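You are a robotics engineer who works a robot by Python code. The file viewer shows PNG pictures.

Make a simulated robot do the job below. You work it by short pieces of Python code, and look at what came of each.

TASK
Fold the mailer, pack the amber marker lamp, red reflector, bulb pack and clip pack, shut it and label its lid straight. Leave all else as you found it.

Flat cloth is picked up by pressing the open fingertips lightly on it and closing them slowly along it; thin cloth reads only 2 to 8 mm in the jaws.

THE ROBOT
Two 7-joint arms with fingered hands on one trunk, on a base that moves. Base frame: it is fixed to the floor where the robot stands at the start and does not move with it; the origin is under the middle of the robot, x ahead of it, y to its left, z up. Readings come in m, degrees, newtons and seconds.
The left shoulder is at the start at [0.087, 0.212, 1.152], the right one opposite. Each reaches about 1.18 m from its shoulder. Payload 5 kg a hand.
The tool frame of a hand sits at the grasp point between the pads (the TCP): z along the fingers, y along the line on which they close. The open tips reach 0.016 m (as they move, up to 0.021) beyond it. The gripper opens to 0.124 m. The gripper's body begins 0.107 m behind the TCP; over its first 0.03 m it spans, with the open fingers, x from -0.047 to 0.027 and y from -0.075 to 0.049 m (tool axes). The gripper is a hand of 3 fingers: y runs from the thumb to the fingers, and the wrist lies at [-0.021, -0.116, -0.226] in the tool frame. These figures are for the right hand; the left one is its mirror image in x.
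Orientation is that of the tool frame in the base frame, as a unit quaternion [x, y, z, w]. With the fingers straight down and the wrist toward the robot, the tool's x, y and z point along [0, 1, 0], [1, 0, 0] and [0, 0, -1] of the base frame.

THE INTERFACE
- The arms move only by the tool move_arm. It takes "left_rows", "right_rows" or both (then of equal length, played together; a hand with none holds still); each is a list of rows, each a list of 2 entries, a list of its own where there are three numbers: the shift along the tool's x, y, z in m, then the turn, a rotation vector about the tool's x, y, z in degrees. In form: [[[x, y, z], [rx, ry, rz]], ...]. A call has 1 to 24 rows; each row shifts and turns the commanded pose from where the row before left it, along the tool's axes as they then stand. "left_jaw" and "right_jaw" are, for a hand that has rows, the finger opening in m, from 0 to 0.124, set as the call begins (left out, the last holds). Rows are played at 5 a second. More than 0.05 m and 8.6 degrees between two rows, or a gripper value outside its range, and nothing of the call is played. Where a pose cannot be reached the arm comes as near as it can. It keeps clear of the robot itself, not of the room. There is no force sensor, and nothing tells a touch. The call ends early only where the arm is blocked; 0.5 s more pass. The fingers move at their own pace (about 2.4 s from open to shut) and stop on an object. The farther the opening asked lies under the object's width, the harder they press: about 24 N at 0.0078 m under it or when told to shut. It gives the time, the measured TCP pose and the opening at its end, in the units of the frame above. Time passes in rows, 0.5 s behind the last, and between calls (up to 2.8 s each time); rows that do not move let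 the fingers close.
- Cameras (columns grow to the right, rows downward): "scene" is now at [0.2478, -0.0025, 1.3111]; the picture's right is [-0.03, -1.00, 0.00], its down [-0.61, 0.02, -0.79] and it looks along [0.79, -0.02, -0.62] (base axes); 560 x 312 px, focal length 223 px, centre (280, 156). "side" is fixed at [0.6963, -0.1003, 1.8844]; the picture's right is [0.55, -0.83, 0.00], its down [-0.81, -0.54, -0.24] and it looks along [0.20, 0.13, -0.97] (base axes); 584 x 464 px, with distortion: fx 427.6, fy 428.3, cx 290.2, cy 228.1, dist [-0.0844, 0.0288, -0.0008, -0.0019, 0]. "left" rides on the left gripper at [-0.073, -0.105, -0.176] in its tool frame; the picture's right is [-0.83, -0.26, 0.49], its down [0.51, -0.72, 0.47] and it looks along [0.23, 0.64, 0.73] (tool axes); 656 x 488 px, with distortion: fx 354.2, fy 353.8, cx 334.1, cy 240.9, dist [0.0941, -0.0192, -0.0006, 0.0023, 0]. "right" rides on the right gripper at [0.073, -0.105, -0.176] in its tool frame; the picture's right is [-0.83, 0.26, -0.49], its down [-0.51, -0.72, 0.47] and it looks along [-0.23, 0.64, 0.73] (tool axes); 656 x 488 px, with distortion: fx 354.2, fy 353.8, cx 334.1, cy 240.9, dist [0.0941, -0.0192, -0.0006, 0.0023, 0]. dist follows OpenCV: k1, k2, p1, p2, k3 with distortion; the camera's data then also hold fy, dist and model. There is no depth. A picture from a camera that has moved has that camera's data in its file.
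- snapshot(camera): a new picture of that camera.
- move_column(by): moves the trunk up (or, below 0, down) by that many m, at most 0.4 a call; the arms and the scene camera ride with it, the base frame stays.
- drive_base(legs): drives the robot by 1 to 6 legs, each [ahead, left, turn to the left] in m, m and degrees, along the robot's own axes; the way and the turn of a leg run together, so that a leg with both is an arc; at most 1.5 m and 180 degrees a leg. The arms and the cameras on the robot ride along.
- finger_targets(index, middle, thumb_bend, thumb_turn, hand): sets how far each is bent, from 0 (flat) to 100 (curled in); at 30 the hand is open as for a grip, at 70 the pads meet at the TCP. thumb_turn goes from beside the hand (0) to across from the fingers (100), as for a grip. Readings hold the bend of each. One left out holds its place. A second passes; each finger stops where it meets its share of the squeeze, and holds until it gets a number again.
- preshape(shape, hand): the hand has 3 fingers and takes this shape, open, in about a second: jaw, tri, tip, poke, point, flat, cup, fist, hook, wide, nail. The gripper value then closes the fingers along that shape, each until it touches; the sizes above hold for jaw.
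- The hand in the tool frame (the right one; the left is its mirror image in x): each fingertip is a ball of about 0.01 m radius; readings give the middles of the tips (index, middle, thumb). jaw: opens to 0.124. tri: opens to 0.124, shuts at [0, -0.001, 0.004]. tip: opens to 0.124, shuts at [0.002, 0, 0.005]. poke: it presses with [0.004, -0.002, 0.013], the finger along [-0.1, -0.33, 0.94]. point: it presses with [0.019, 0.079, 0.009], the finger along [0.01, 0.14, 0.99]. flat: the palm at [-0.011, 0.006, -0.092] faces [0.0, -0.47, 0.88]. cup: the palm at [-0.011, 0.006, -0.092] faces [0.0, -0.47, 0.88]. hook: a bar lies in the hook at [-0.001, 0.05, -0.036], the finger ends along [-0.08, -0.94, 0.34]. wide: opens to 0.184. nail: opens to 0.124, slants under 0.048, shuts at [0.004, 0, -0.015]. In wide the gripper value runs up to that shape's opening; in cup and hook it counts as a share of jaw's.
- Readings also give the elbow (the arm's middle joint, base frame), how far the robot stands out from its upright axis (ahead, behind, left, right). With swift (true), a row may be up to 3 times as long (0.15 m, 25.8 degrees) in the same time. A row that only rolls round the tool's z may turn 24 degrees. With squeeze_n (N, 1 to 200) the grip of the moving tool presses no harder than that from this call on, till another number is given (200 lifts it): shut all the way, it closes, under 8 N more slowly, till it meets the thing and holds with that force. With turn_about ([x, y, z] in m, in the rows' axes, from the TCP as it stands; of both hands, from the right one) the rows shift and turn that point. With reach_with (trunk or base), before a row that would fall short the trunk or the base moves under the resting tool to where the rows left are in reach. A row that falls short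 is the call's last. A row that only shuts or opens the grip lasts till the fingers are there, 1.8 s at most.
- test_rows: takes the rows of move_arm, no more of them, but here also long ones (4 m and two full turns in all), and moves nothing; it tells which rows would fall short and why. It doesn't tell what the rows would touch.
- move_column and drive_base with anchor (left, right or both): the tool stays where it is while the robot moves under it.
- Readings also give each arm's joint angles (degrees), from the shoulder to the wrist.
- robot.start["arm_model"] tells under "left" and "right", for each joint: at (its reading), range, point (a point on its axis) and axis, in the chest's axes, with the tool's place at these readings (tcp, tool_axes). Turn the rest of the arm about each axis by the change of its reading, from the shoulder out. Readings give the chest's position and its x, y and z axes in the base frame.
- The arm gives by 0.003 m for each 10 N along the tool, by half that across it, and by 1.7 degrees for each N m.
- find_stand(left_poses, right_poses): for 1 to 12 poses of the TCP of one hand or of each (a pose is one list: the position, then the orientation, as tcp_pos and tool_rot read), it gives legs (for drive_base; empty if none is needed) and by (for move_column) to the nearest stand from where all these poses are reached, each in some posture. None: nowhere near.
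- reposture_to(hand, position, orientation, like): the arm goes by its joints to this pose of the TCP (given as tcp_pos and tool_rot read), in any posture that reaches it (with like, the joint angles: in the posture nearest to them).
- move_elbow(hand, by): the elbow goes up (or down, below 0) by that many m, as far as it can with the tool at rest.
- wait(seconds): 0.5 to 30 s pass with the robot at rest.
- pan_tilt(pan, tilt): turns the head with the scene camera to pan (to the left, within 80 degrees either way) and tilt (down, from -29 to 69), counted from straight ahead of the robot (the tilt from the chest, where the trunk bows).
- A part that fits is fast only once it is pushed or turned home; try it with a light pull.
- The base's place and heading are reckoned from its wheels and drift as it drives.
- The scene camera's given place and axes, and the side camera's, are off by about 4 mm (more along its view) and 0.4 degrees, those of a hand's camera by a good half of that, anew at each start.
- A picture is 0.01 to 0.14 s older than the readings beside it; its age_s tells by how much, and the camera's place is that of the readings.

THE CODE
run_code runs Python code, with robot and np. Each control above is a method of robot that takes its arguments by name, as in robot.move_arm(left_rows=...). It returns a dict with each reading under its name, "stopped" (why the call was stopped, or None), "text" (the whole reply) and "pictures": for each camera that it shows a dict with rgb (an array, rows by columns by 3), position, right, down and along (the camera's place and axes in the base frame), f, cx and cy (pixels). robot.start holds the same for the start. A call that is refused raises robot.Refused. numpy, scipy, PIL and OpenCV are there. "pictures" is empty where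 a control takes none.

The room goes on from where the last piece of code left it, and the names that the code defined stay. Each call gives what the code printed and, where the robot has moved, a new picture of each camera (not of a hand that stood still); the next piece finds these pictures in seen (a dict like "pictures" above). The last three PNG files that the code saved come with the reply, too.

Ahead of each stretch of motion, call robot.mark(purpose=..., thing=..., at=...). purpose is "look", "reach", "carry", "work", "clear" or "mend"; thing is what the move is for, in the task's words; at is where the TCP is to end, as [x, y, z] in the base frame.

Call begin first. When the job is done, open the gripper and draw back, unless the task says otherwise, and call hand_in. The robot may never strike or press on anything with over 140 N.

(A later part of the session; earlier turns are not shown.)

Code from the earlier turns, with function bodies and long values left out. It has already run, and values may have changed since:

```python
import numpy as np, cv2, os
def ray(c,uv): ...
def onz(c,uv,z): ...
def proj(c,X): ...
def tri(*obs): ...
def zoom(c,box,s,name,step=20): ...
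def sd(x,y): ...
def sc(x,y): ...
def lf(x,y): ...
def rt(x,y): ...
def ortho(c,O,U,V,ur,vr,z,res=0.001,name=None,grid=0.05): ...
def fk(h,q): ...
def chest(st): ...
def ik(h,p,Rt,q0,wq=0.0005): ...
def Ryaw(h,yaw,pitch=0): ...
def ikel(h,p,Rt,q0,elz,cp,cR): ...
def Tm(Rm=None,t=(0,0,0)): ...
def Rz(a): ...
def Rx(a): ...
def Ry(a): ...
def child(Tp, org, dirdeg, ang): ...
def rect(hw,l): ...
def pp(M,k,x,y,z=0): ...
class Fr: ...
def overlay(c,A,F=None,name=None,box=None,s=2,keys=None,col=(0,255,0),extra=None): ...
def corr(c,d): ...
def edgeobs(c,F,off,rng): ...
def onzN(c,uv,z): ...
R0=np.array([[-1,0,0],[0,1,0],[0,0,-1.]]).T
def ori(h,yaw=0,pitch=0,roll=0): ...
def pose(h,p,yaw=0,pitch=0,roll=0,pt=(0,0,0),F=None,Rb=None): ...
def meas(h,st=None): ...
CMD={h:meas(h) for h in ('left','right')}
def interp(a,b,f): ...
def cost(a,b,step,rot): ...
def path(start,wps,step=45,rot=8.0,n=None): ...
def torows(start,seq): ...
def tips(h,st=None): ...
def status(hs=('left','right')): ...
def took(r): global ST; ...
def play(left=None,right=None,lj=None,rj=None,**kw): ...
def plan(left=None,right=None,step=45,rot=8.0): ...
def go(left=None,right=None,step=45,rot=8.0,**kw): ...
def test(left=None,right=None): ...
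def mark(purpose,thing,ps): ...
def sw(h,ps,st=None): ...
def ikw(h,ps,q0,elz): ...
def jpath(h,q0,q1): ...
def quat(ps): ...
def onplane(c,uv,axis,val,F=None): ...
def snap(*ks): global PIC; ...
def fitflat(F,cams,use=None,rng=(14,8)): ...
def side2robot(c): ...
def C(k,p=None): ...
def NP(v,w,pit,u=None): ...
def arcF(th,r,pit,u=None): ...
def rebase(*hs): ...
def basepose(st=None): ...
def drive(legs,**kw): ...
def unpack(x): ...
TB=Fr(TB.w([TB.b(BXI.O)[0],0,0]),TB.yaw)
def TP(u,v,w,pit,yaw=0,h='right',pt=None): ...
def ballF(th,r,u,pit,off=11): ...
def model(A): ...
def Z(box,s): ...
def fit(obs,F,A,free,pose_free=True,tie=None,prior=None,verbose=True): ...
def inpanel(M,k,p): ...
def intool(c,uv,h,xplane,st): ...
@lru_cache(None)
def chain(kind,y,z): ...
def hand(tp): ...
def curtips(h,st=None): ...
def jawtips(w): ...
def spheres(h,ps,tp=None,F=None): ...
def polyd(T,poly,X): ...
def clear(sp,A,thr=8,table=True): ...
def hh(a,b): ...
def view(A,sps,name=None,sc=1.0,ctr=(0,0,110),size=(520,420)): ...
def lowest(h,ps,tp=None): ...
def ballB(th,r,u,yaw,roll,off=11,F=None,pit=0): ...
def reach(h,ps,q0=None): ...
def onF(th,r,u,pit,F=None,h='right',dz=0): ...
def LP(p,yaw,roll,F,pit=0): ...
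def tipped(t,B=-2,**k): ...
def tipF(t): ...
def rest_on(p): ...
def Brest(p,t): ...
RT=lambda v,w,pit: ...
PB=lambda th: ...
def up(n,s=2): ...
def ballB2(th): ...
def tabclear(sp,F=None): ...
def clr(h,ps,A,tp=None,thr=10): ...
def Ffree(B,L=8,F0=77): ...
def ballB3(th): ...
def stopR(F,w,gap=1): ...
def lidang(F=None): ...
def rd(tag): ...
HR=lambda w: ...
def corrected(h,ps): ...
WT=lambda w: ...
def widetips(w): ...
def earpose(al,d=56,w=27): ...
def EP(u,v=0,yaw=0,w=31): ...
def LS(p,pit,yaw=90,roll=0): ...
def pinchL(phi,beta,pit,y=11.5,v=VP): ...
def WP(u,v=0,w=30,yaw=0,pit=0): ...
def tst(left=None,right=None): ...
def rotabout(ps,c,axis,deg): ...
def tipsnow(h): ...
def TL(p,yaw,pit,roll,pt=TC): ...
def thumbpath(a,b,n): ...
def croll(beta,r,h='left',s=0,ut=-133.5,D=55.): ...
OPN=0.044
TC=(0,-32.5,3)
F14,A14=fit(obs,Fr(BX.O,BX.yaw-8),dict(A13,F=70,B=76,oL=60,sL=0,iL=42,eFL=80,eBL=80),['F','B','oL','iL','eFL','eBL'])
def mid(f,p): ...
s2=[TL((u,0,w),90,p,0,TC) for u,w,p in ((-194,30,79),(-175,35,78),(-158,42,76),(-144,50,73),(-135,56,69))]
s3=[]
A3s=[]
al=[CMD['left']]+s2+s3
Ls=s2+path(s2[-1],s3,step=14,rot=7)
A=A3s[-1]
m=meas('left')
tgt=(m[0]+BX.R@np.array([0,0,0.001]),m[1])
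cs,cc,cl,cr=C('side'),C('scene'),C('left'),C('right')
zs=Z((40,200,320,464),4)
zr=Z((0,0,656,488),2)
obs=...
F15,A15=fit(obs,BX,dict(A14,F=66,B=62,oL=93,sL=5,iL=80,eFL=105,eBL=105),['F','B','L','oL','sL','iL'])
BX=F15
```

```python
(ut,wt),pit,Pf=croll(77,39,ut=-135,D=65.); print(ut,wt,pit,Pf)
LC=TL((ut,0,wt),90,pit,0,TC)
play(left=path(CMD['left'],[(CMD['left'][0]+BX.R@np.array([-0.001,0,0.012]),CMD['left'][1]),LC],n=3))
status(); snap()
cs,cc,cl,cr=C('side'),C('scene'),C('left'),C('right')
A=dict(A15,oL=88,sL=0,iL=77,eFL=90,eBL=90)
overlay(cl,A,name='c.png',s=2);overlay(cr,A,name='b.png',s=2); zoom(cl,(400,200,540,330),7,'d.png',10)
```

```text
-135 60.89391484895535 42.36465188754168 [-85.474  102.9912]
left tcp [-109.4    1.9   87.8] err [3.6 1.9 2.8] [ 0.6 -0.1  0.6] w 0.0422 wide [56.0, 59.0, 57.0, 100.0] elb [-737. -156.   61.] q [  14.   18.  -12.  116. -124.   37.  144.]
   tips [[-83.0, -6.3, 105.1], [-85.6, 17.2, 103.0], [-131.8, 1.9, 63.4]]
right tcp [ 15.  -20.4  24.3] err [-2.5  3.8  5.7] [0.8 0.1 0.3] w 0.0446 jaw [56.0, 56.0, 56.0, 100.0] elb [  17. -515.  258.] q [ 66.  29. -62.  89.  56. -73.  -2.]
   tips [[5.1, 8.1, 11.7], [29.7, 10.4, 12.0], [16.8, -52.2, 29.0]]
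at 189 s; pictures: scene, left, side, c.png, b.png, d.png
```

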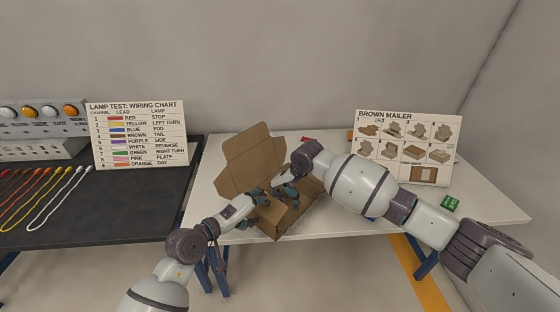

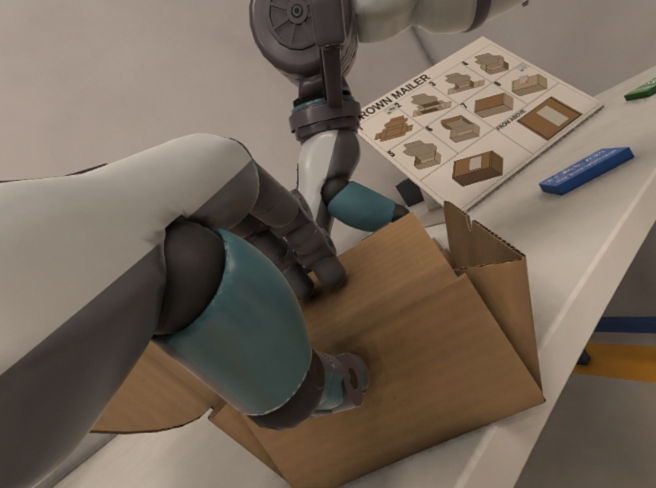

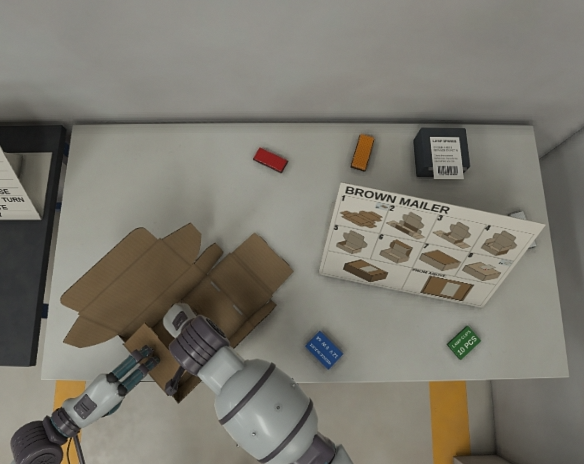

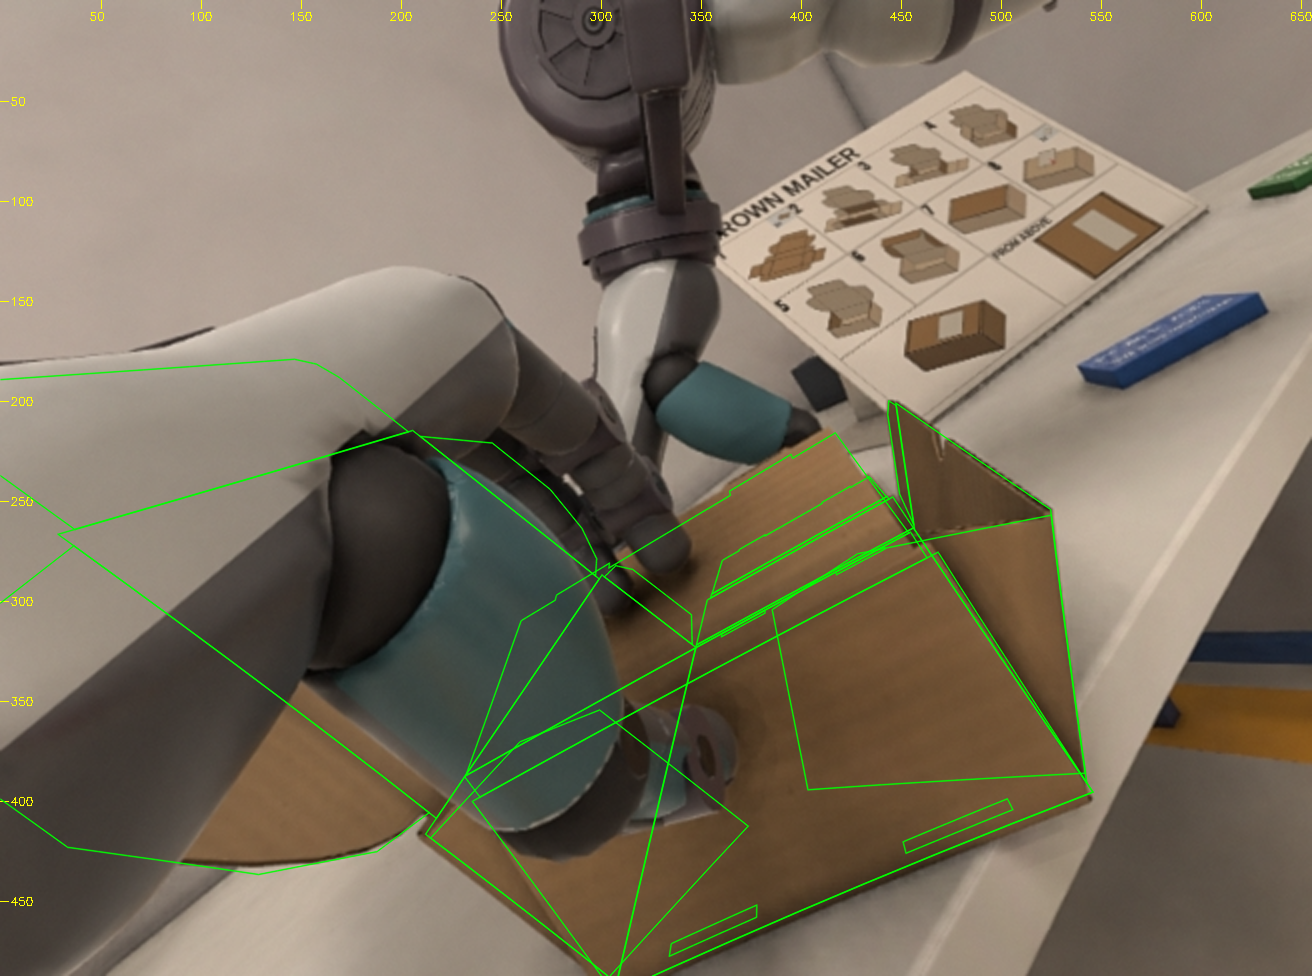

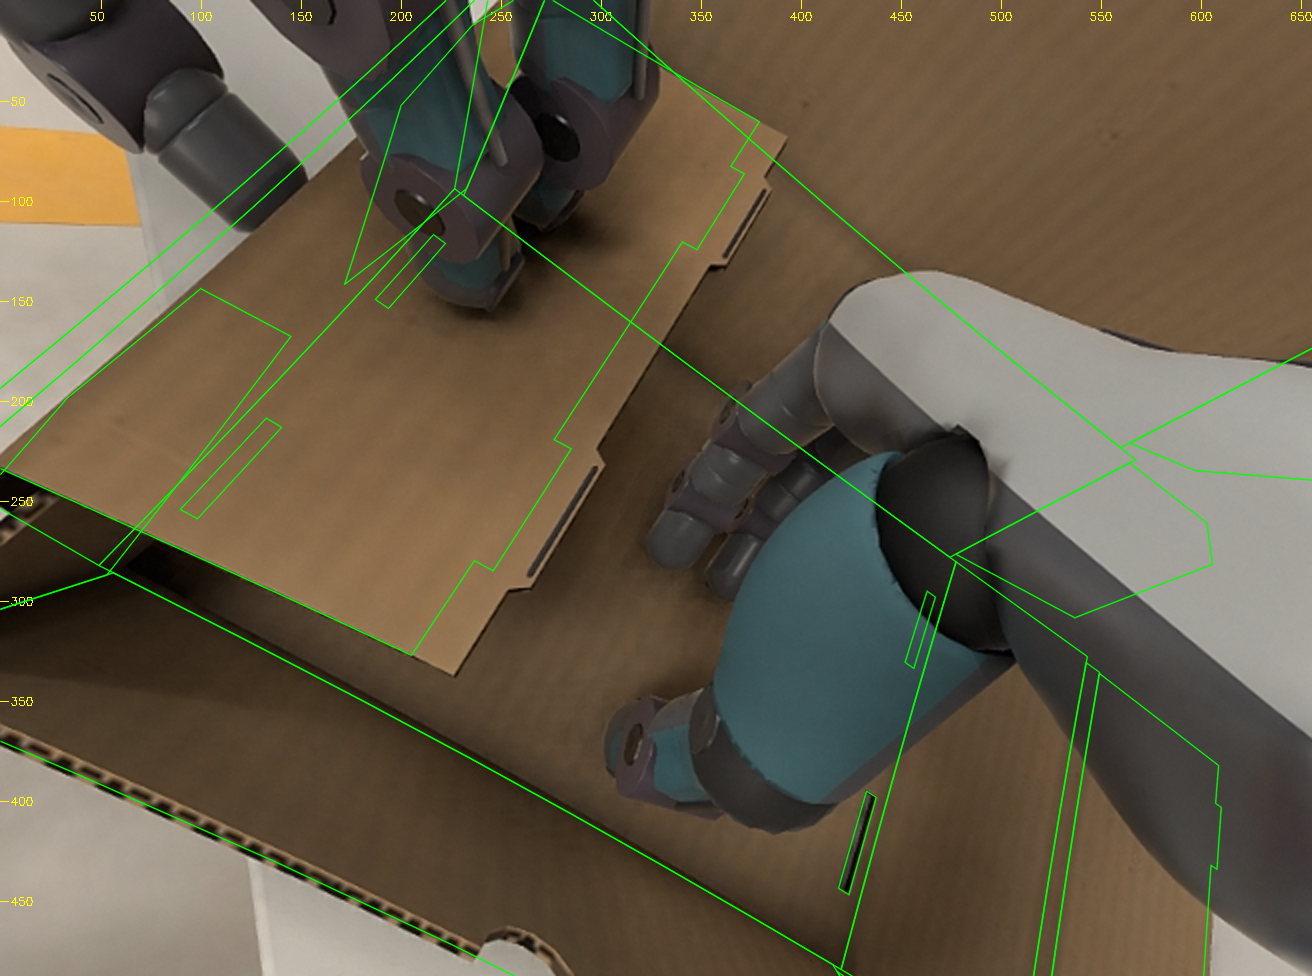

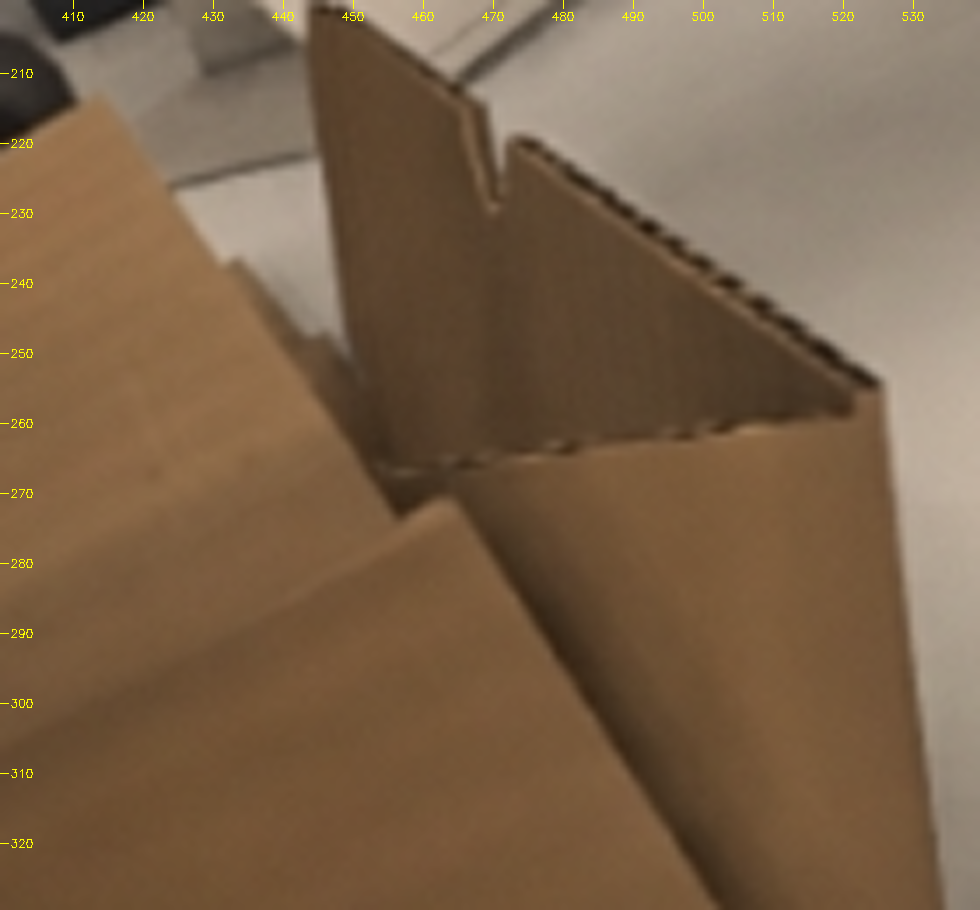

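```python
snap('scene','side','left','right')
from PIL import Image
for n in ['scene','side','left','right']:
    pass
print(status())
print(A15)
```

```text
left tcp [-109.4    1.9   87.8] err [3.6 1.9 2.8] [ 0.6 -0.1  0.6] w 0.0422 wide [56.0, 59.0, 57.0, 100.0] elb [-737. -156.   61.] q [  14.   18.  -12.  116. -124.   37.  144.]
   tips [[-83.0, -6.3, 105.1], [-85.6, 17.2, 103.0], [-131.8, 1.9, 63.4]]
right tcp [ 15.  -20.4  24.3] err [-2.5  3.8  5.7] [0.8 0.1 0.3] w 0.0446 jaw [56.0, 56.0, 56.0, 100.0] elb [  17. -515.  258.] q [ 66.  29. -62.  89.  56. -73.  -2.]
   tips [[5.1, 8.1, 11.7], [29.7, 10.4, 12.0], [16.8, -52.2, 29.0]]
None
{'F': np.float64(68.42849762976041), 'B': np.float64(70.39114790799476), 'eFL': 105, 'eFR': np.float64(-2.957491787868986), 'L': np.float64(1.386104173292364), 'eBR': np.float64(-10.775655325523623), 'eBL': 105, 'oL': np.float64(97.23633573214528), 'sL': np.float64(-4.083761149990117), 'iL': np.float64(79.74281579158065)}
at 189 s; pictures: none, as the robot has not moved
```

```python
zoom(C('scene'),(0,0,560,312),2,'a.png',50)
zoom(C('side'),(0,0,584,464),2,'b.png',50)
im=np.hstack([C('left')['rgb'],C('right')['rgb']]); Image.fromarray(im).save('c.png')
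```

```text
at 189 s; pictures: a.png, b.png, c.png
```

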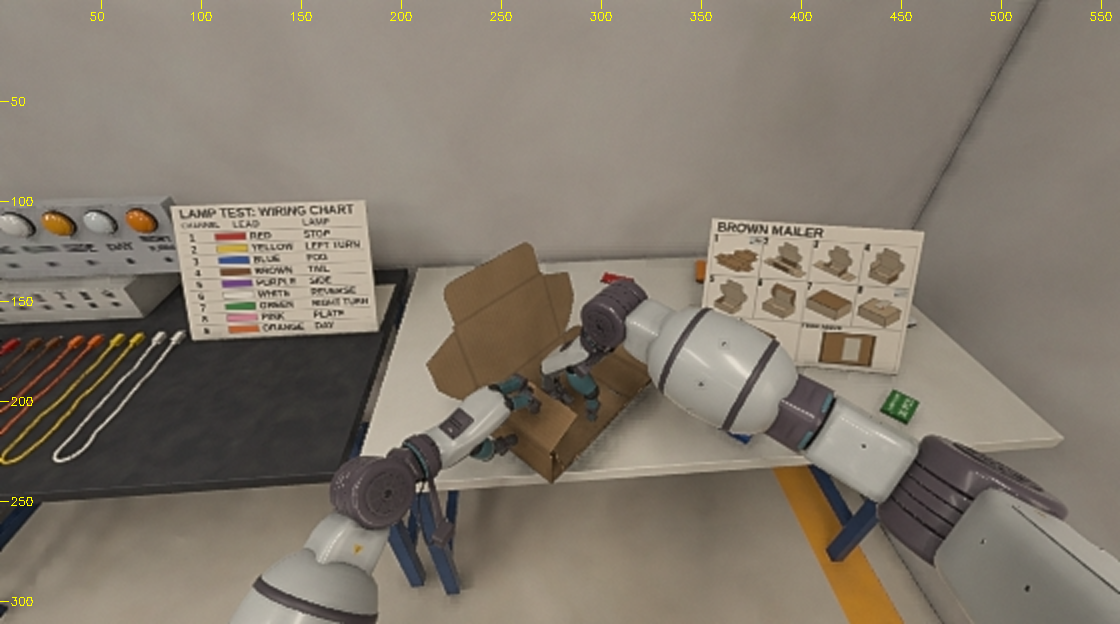

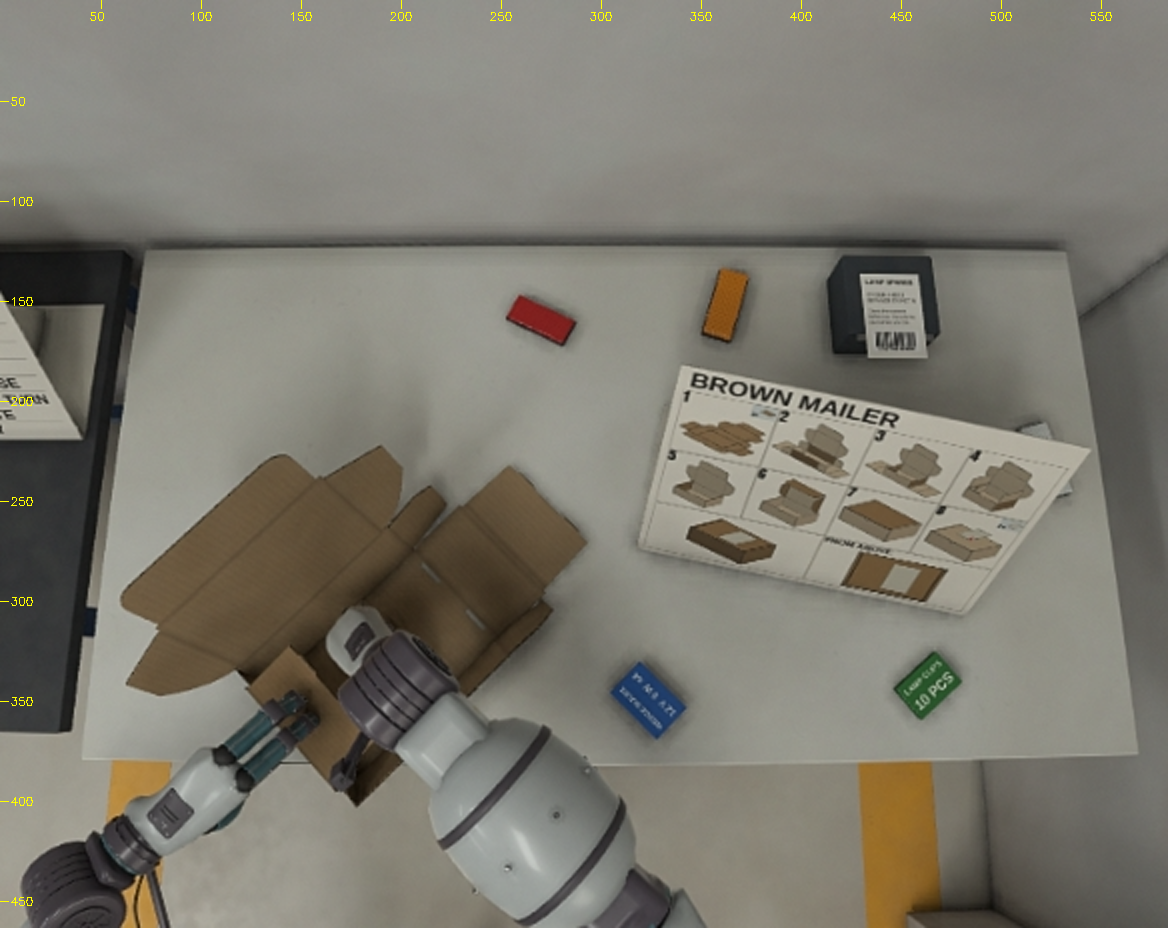

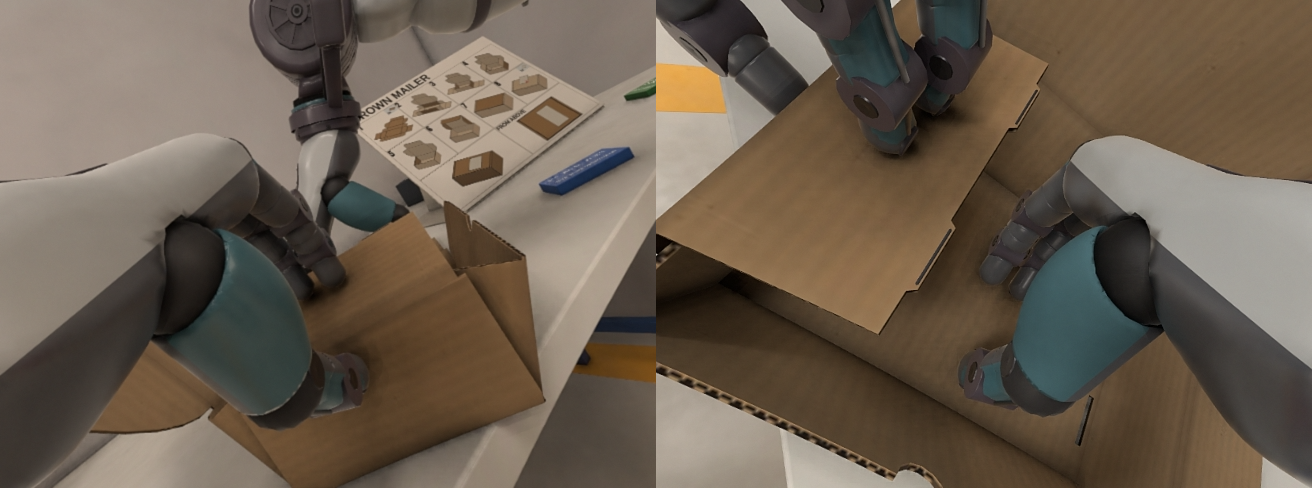

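```python
print(np.round(R0,2), TC, OPN, BX.b(CMD['left'][0]), BX.b(CMD['right'][0]))
A=dict(A15); A.update(oL=92,sL=0,iL=73)
FT=(-3.75,32.5,5)
def hookB(th,r=268,u=-20,pit=8,off=11.5):
    t=np.radians(th); p=(u,77+r*np.cos(t)+off*np.sin(t),-1+r*np.sin(t)-off*np.cos(t))
    return pose('right',p,0,pit,0,pt=FT)
R1=pose('right',(15,-20,120),0,-10)
R2=pose('right',(-5,70,290),0,0)
R3=hookB(67,r=325,pit=0); R4=hookB(68,r=268,pit=0)
seq=path(CMD['right'],[R1,R2,R3,R4])
tp=jawtips(0.045)
Lsp=spheres('left',CMD['left'])
for s in seq: print(BX.b(s[0]).round(0),clr('right',s,A,tp,15),hh(Lsp,spheres('right',s,tp)))
seq2=[hookB(t,pit=(t-68)*0.5) for t in (72,77,82,86,89,91)]
print(tst(right=seq+seq2))
overlay(C('side'),A,name='a.png',box=(40,200,320,420),s=4)
```

```text
[[-1.  0.  0.]
 [ 0.  1.  0.]
 [ 0.  0. -1.]] (0, -32.5, 3) 0.044 [-113.0082    0.       85.0105] [ 17.5181 -24.2572  18.6321]
[ 16. -22.  61.] ([], (41, 'idx3')) (73, 'mid2', 'idx1')
[ 15. -21. 103.] ([], (85, 'idx3')) (76, 'mid3', 'idx2')
[ 12.  -8. 142.] ([], (125, 'idx3')) (76, 'mid2', 'idx3')
[  8.  12. 180.] ([], (164, 'idx3')) (86, 'mid2', 'idx3')
[  4.  31. 217.] ([], (202, 'idx3')) (103, 'idx1', 'th3')
[ -1.  51. 254.] ([], (240, 'idx3')) (123, 'mid1', 'th3')
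[ -5.  72. 290.] ([], (278, 'idx3')) (149, 'mid1', 'th3')
[-12. 113. 293.] ([], (281, 'idx3')) (158, 'mid1', 'th3')
[-19. 155. 297.] ([(9, 'T', 'idx3'), (9, 'T', 'mid3')], (284, 'idx3')) (176, 'mid1', 'th3')
[-24. 175. 286.] ([], (273, 'idx3')) (179, 'mid1', 'th3')
[-24. 156. 248.] ([], (236, 'idx3')) (143, 'mid1', 'th3')
every row is in reach
at 189 s; pictures: scene, side, a.png
```

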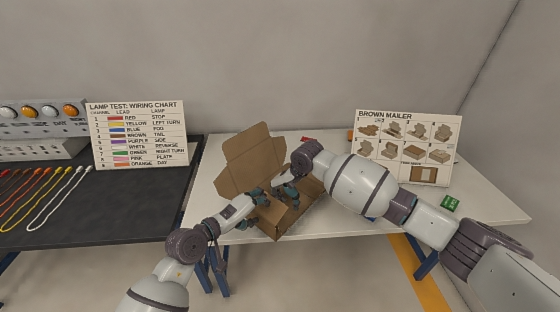

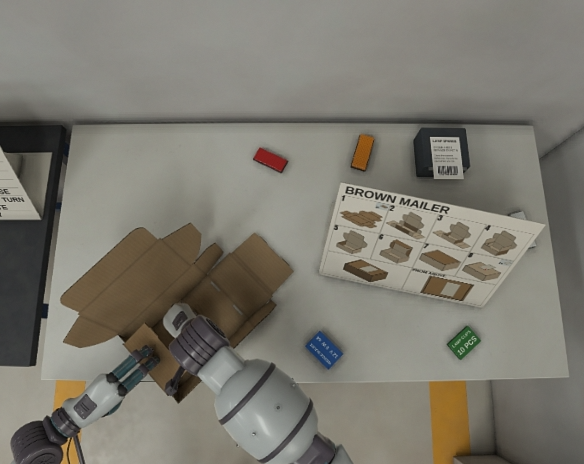

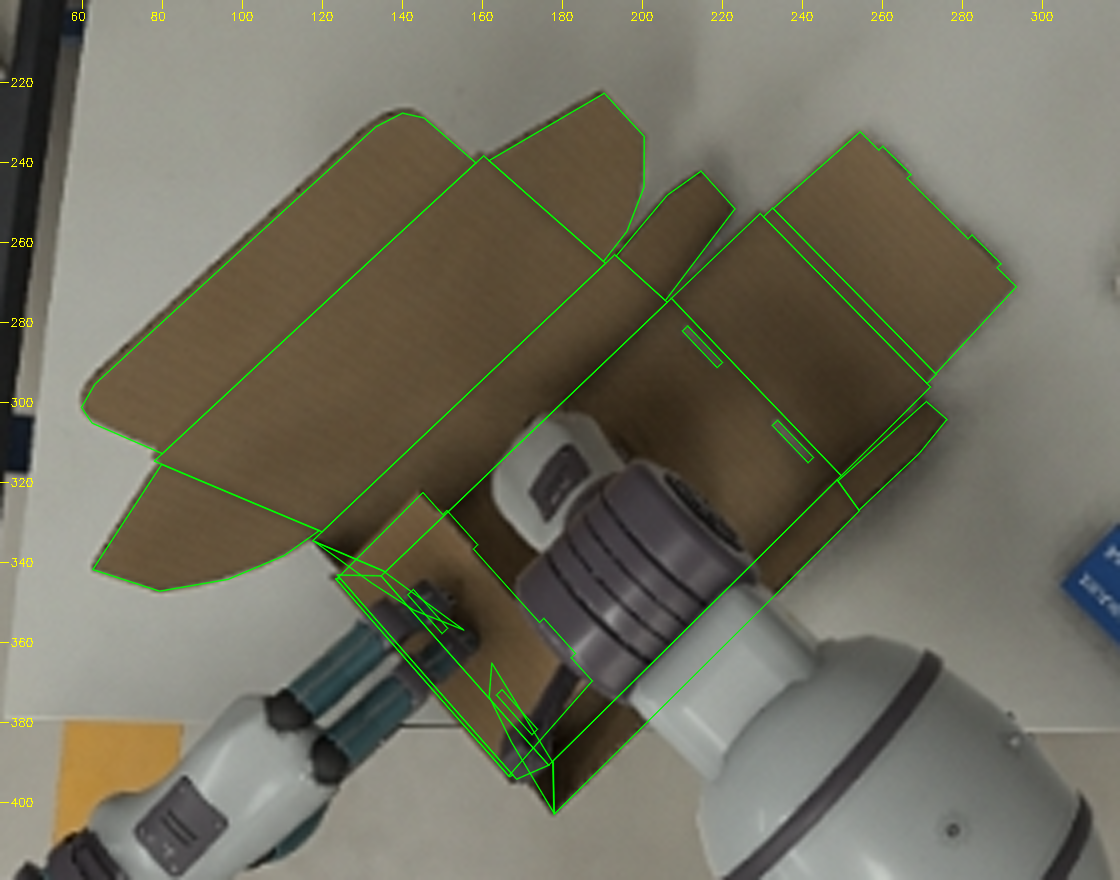

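```python
R2=pose('right',(-5,70,305),0,0); R3=hookB(67,r=335,pit=0)
seq=path(CMD['right'],[R1,R2,R3,R4])
Le=(CMD['left'][0]+BX.R@np.array([-0.0035,0,0]),CMD['left'][1])
mark('reach','mailer back wall (by the tuck flap)',R4)
play(left=[Le]*len(seq),right=seq)
status()
snap('scene','side','left','right')
A.update(oL=89)
overlay(C('side'),A,name='a.png',box=(40,200,320,420),s=4)
overlay(C('scene'),A,name='b.png',box=(190,90,370,260),s=5)
```

```text
left tcp [-113.     1.6   85.4] err [3.5 1.6 0.4] [ 0.2 -0.1  0.6] w 0.0448 wide [56.0, 56.0, 55.0, 100.0] elb [-744. -155.   60.] q [  13.   18.  -12.  116. -124.   36.  144.]
   tips [[-85.8, -7.7, 103.6], [-87.4, 17.5, 103.7], [-135.4, 1.5, 61.0]]
right tcp [-23.7 155.8 242.2] err [ 0.   0.3 -6. ] [-0.3 -0.1  0.3] w 0.0447 jaw [56.0, 56.0, 56.0, 100.0] elb [   8. -381.  336.] q [ 80.  16. -57.  83.  57. -73.   6.]
   tips [[-32.4, 187.9, 237.6], [-7.7, 188.1, 237.7], [-23.5, 123.9, 238.6]]
at 193 s; pictures: scene, right, side, a.png, b.png
```

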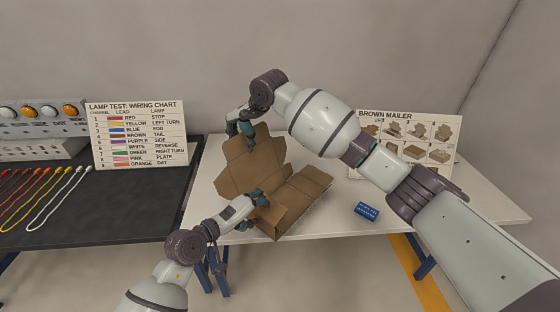

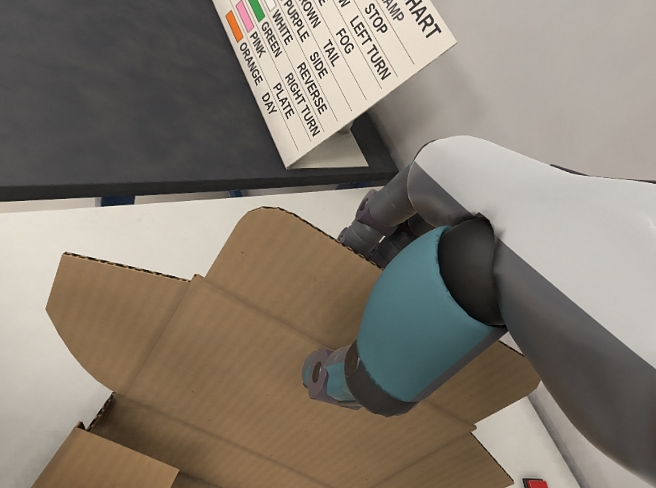

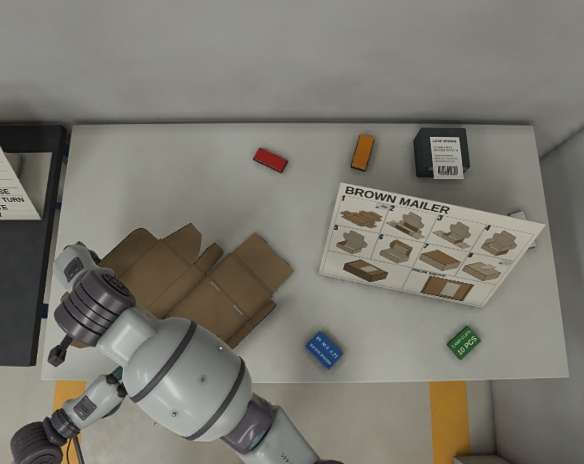

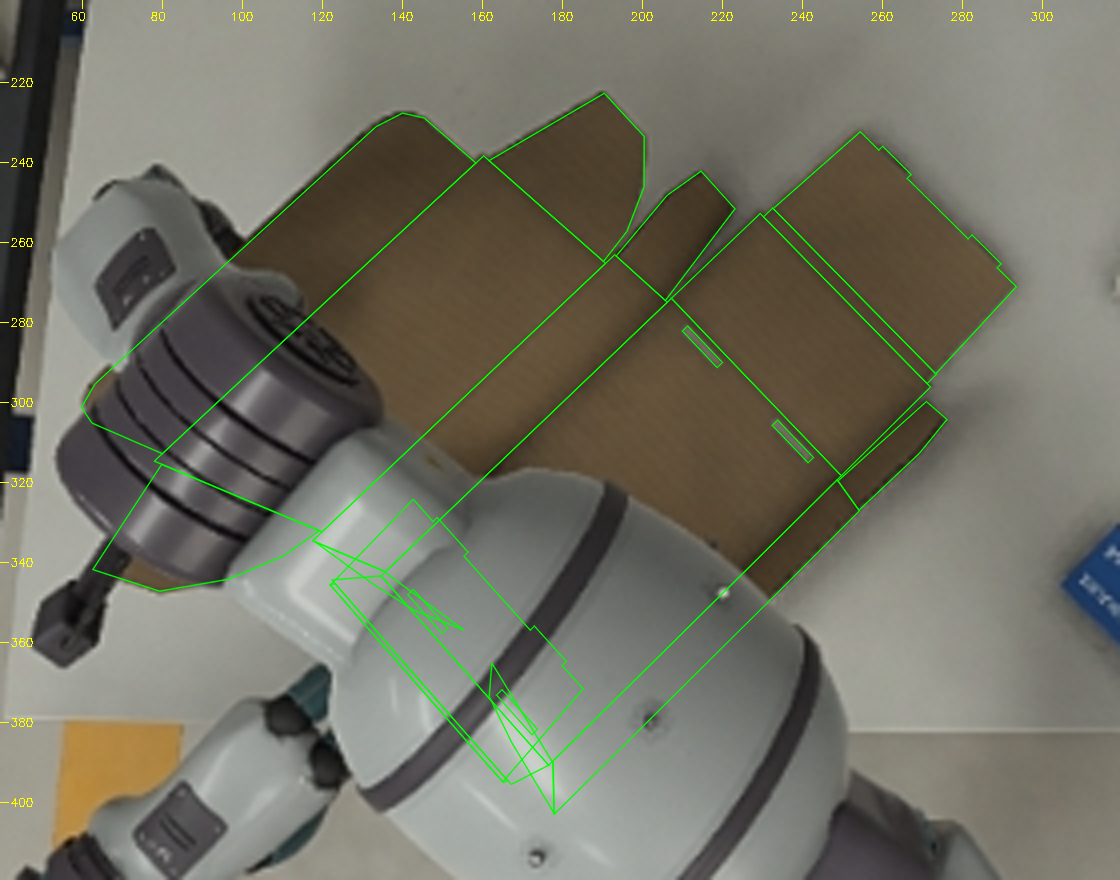

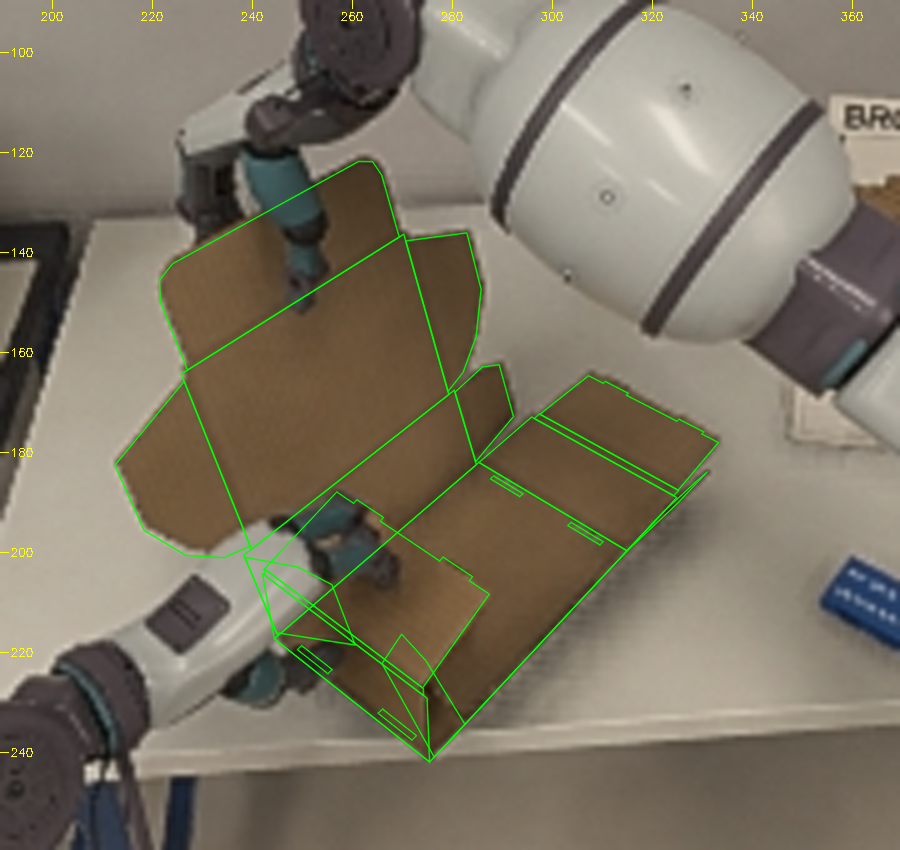

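```python
seq=[hookB(t,r=272,pit=(t-68)*0.4) for t in (72,76,80,84,87,90)]
mark('work','mailer back wall',seq[-1])
play(right=seq)
status()
snap('scene','side','left','right')
A.update(B=89,L=1)
overlay(C('side'),A,name='a.png',box=(40,200,320,420),s=4)
overlay(C('scene'),A,name='b.png',box=(190,90,370,260),s=5)
overlay(C('right'),A,name='c.png',s=1.5)
```

```text
left tcp [-113.     0.7   85.5] err [3.5 0.7 0.5] [0.2 0.1 0.4] w 0.0452 wide [56.0, 56.0, 55.0, 100.0] elb [-744. -155.   60.] q [  13.   18.  -12.  116. -124.   36.  144.]
   tips [[-85.6, -8.7, 103.6], [-86.5, 16.9, 103.2], [-135.4, 0.7, 61.2]]
right tcp [-23.1  56.4 265.5] err [ 0.6  0.8 -5.5] [-0.5  0.2  0. ] w 0.0447 jaw [56.0, 56.0, 56.0, 100.0] elb [  38. -500.  305.] q [ 72.  30. -52. 103.  57. -69.  10.]
   tips [[-31.6, 88.8, 265.8], [-6.9, 88.9, 265.7], [-23.0, 25.4, 257.1]]
at 195 s; pictures: scene, right, side, a.png, b.png, c.png
```

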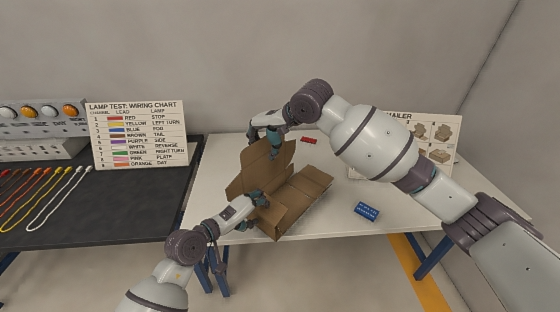

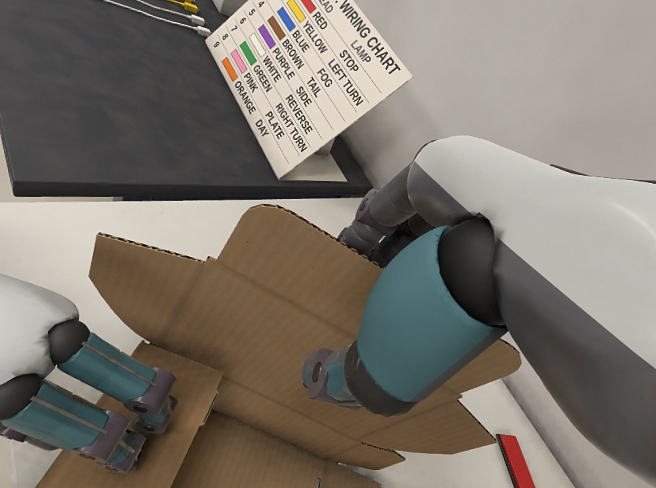

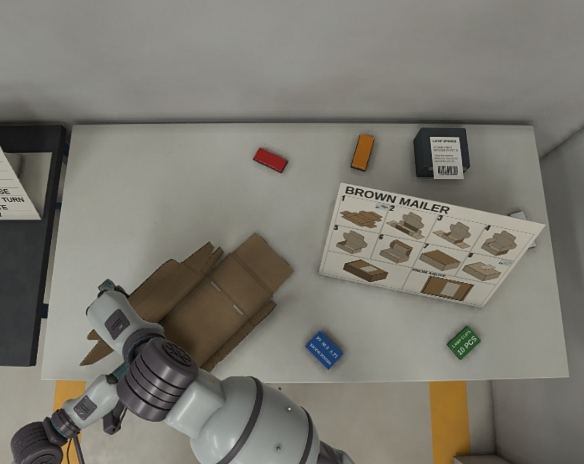

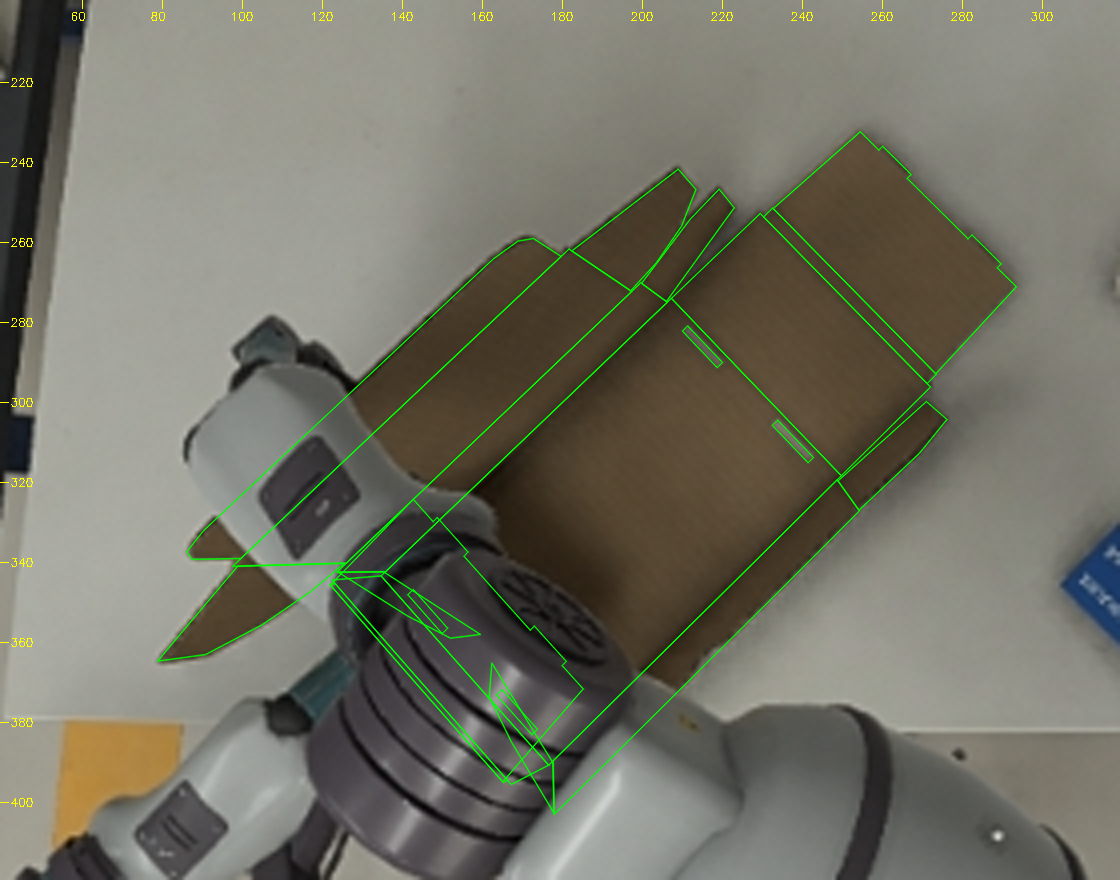

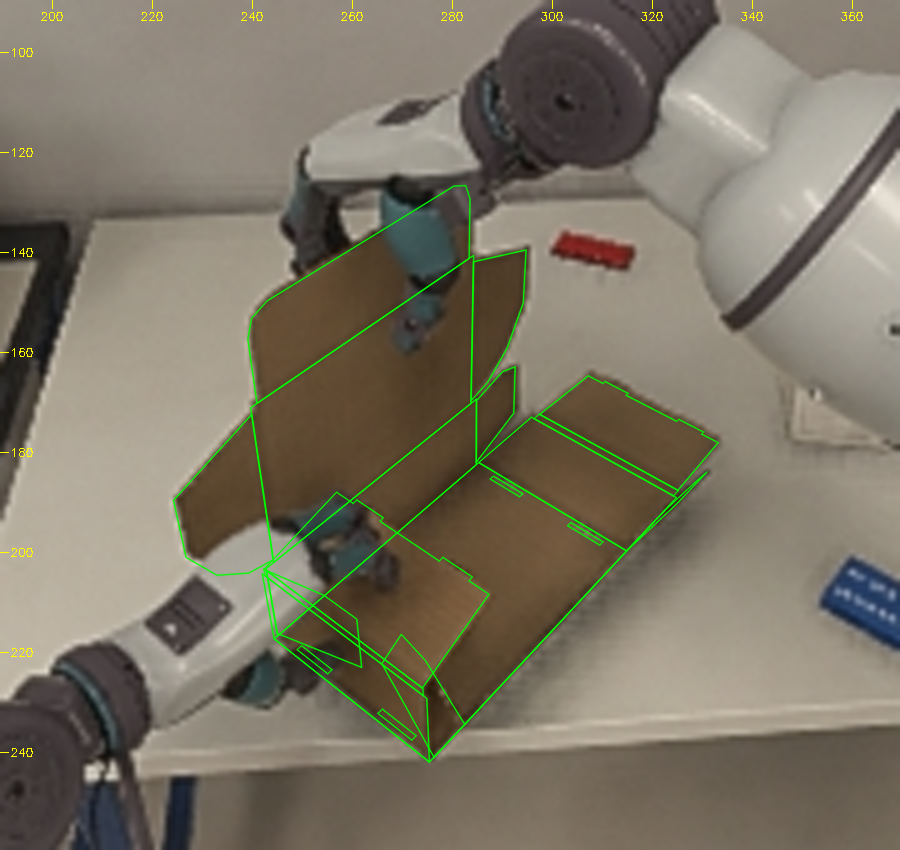

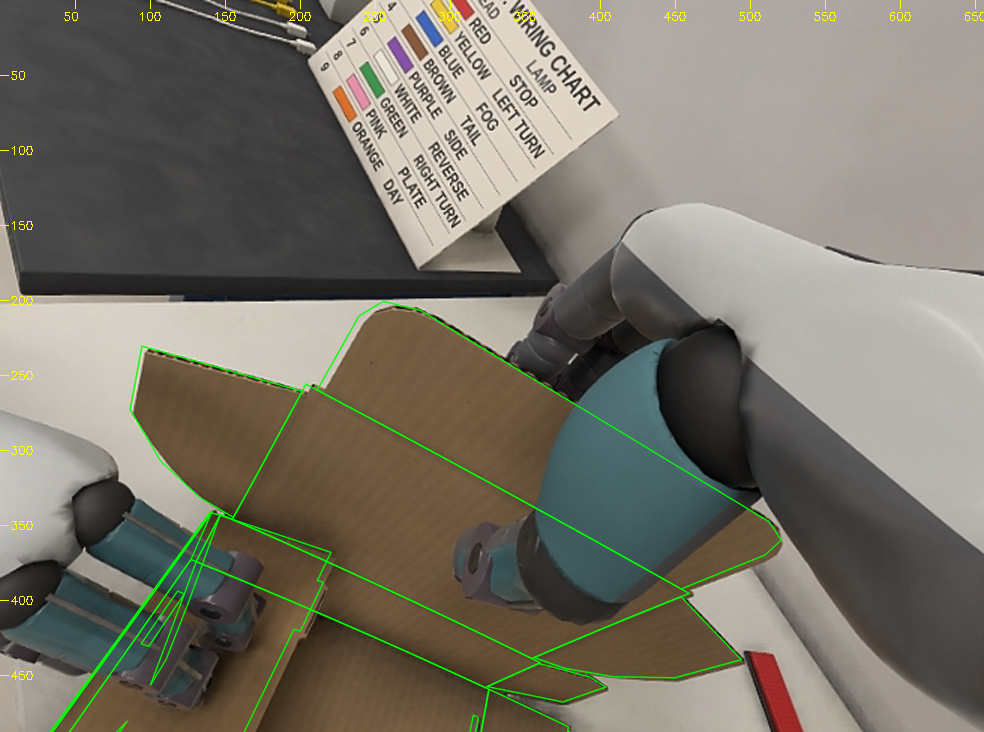

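```python
A.update(B=83,L=1)
UF=40
W=[hookB(85,r=274,pit=7),hookB(81,r=280,pit=6),hookB(79,r=305,pit=5),hookB(82,r=335,pit=4),pose('right',(0,20,310),0,2),pose('right',(UF,-103,125),0,-5),onF(68,60,UF,-8,dz=4)]
seq=path(CMD['right'],W[:2],step=18)+path(W[1],W[2:])
Lsp=spheres('left',CMD['left'])
for s in seq: print(BX.b(s[0]).round(0),clr('right',s,A,tp,15),hh(Lsp,spheres('right',s,tp)))
print(tst(right=seq))
Rh=onF(89.5,60,UF,8)
for b in (75,90,105,120,135,150):
    (ut,wt),pit,Pf=croll(b,40,ut=-133.5,D=65)
    ps=TL((ut,0,wt),90,pit,0); A2=dict(A); A2.update(F=89.5,oL=89,iL=b,eFL=90,eBL=90)
    print(b,np.round([ut,wt,pit]),Pf.round(),clr('left',ps,A2,widetips(0.044),4),hh(spheres('left',ps,widetips(0.044)),spheres('right',Rh,jawtips(0.002))))
```

```text
[-24.  70. 272.] ([(-9, 'T', 'idx3'), (-9, 'T', 'mid3'), (-7, 'T', 'idx2'), (-7, 'T', 'mid2')], (256, 'th3')) (119, 'mid1', 'th3')
[-24.  85. 273.] ([(0, 'T', 'idx3'), (0, 'T', 'mid3'), (8, 'T', 'idx2'), (8, 'T', 'mid2')], (258, 'th3')) (123, 'mid1', 'th3')
[-24.  99. 275.] ([(14, 'T', 'idx3'), (14, 'T', 'mid3')], (261, 'th3')) (130, 'mid1', 'th3')
[-24. 108. 314.] ([], (301, 'th3')) (165, 'mid1', 'th3')
[-17.  79. 326.] ([], (313, 'th3')) (171, 'mid1', 'th3')
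[ -5.  38. 315.] ([], (302, 'th3')) (166, 'mid1', 'th3')
[  4.   7. 290.] ([], (278, 'idx3')) (148, 'mid1', 'idx3')
[ 12. -17. 254.] ([], (241, 'idx3')) (125, 'mid1', 'idx3')
[ 20. -41. 218.] ([], (205, 'idx3')) (111, 'idx1', 'idx3')
[ 28. -65. 182.] ([], (168, 'idx3')) (105, 'idx2', 'idx3')
[ 35. -89. 146.] ([], (131, 'idx3')) (106, 'idx2', 'idx2')
[  40. -102.  107.] ([], (91, 'idx3')) (105, 'idx2', 'idx1')
[ 40. -99.  63.] ([], (46, 'idx3')) (102, 'idx3', 'idx1')
every row is in reach
75 [-134.   61.   44.] [-85. 104.] ([(-3, 'iL', 'idx3'), (-3, 'iL', 'mid3'), (3, 'oL', 'th3')], (49, 'th3')) (104, 'idx3', 'idx1')
90 [-134.   56.   38.] [-81.  94.] ([(-3, 'iL', 'idx3'), (-3, 'iL', 'mid3'), (3, 'oL', 'th3')], (45, 'th3')) (99, 'idx2', 'idx1')
105 [-134.   48.   36.] [-80.  84.] ([(-4, 'iL', 'idx3'), (-4, 'iL', 'mid3'), (4, 'oL', 'th3')], (36, 'th3')) (97, 'idx2', 'idx1')
120 [-134.   35.   38.] [-81.  73.] ([(-4, 'iL', 'idx3'), (-4, 'iL', 'mid3'), (4, 'oL', 'th3')], (23, 'th3')) (100, 'idx2', 'idx1')
135 [-134.   20.   44.] [-85.  63.] ([(-5, 'iL', 'idx3'), (-5, 'iL', 'mid3'), (4, 'oL', 'th3')], (8, 'th3')) (108, 'idx2', 'idx1')
150 [-134.    5.   52.] [-91.  54.] ([(-4, 'iL', 'idx3'), (-4, 'iL', 'mid3'), (-1, 'iL', 'idx2'), (-1, 'iL', 'mid2'), (-1, 'sL', 'idx2'), (-1, 'sL', 'mid2'), (1, 'iL', 'idx1'), (1, 'iL', 'mid1'), (1, 'sL', 'idx1'), (1, 'sL', 'mid1'), (3, 'oL', 'idx2'), (3, 'oL', 'mid2'), (3, 'oL', 'th3'), (4, 'base', 'th3')], (-9, 'th2')) (117, 'idx3', 'idx2')
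at 195 s; pictures: scene, side
```

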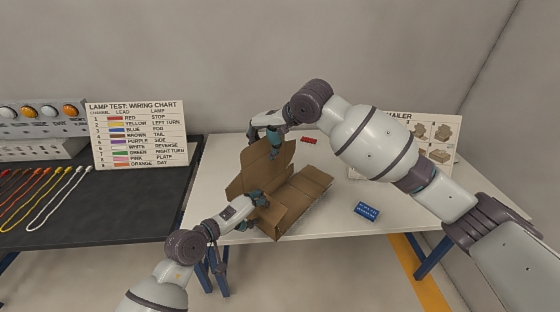

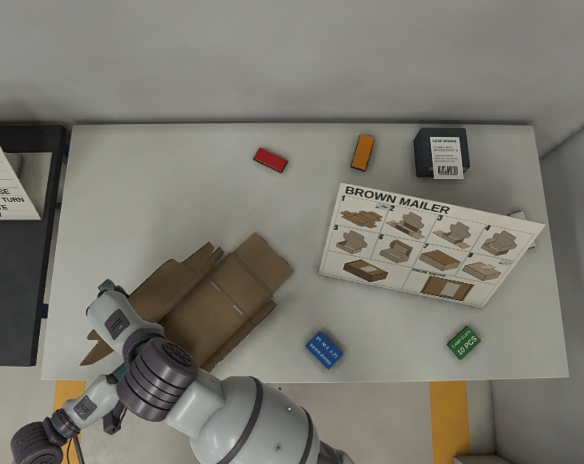

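```python
mark('reach','mailer front wall',seq[-1])
play(right=seq)
status()
snap('scene','side','left','right')
overlay(C('side'),A,name='a.png',box=(40,200,320,420),s=4)
overlay(C('scene'),A,name='b.png',box=(190,90,370,260),s=5)
overlay(C('right'),A,name='c.png',s=1.5)
```

```text
left tcp [-112.7    1.    84.7] err [ 3.8  1.  -0.3] [0.2 0.1 0.4] w 0.0449 wide [56.0, 56.0, 55.0, 100.0] elb [-743. -154.   63.] q [  13.   18.  -12.  116. -124.   36.  144.]
   tips [[-85.4, -8.4, 102.8], [-87.0, 16.7, 102.4], [-135.2, 0.9, 60.4]]
right tcp [ 40.7 -99.2  59.6] err [ 0.7 -0.4 -3.5] [-0.4  0.4  0.3] w 0.0447 jaw [56.0, 56.0, 56.0, 100.0] elb [  27. -623.  267.] q [ 60.  42. -56. 101.  60. -68.  -1.]
   tips [[32.0, -68.1, 50.6], [56.7, -67.9, 50.4], [41.0, -131.3, 60.5]]
at 198 s; pictures: scene, right, side, a.png, b.png, c.png
```

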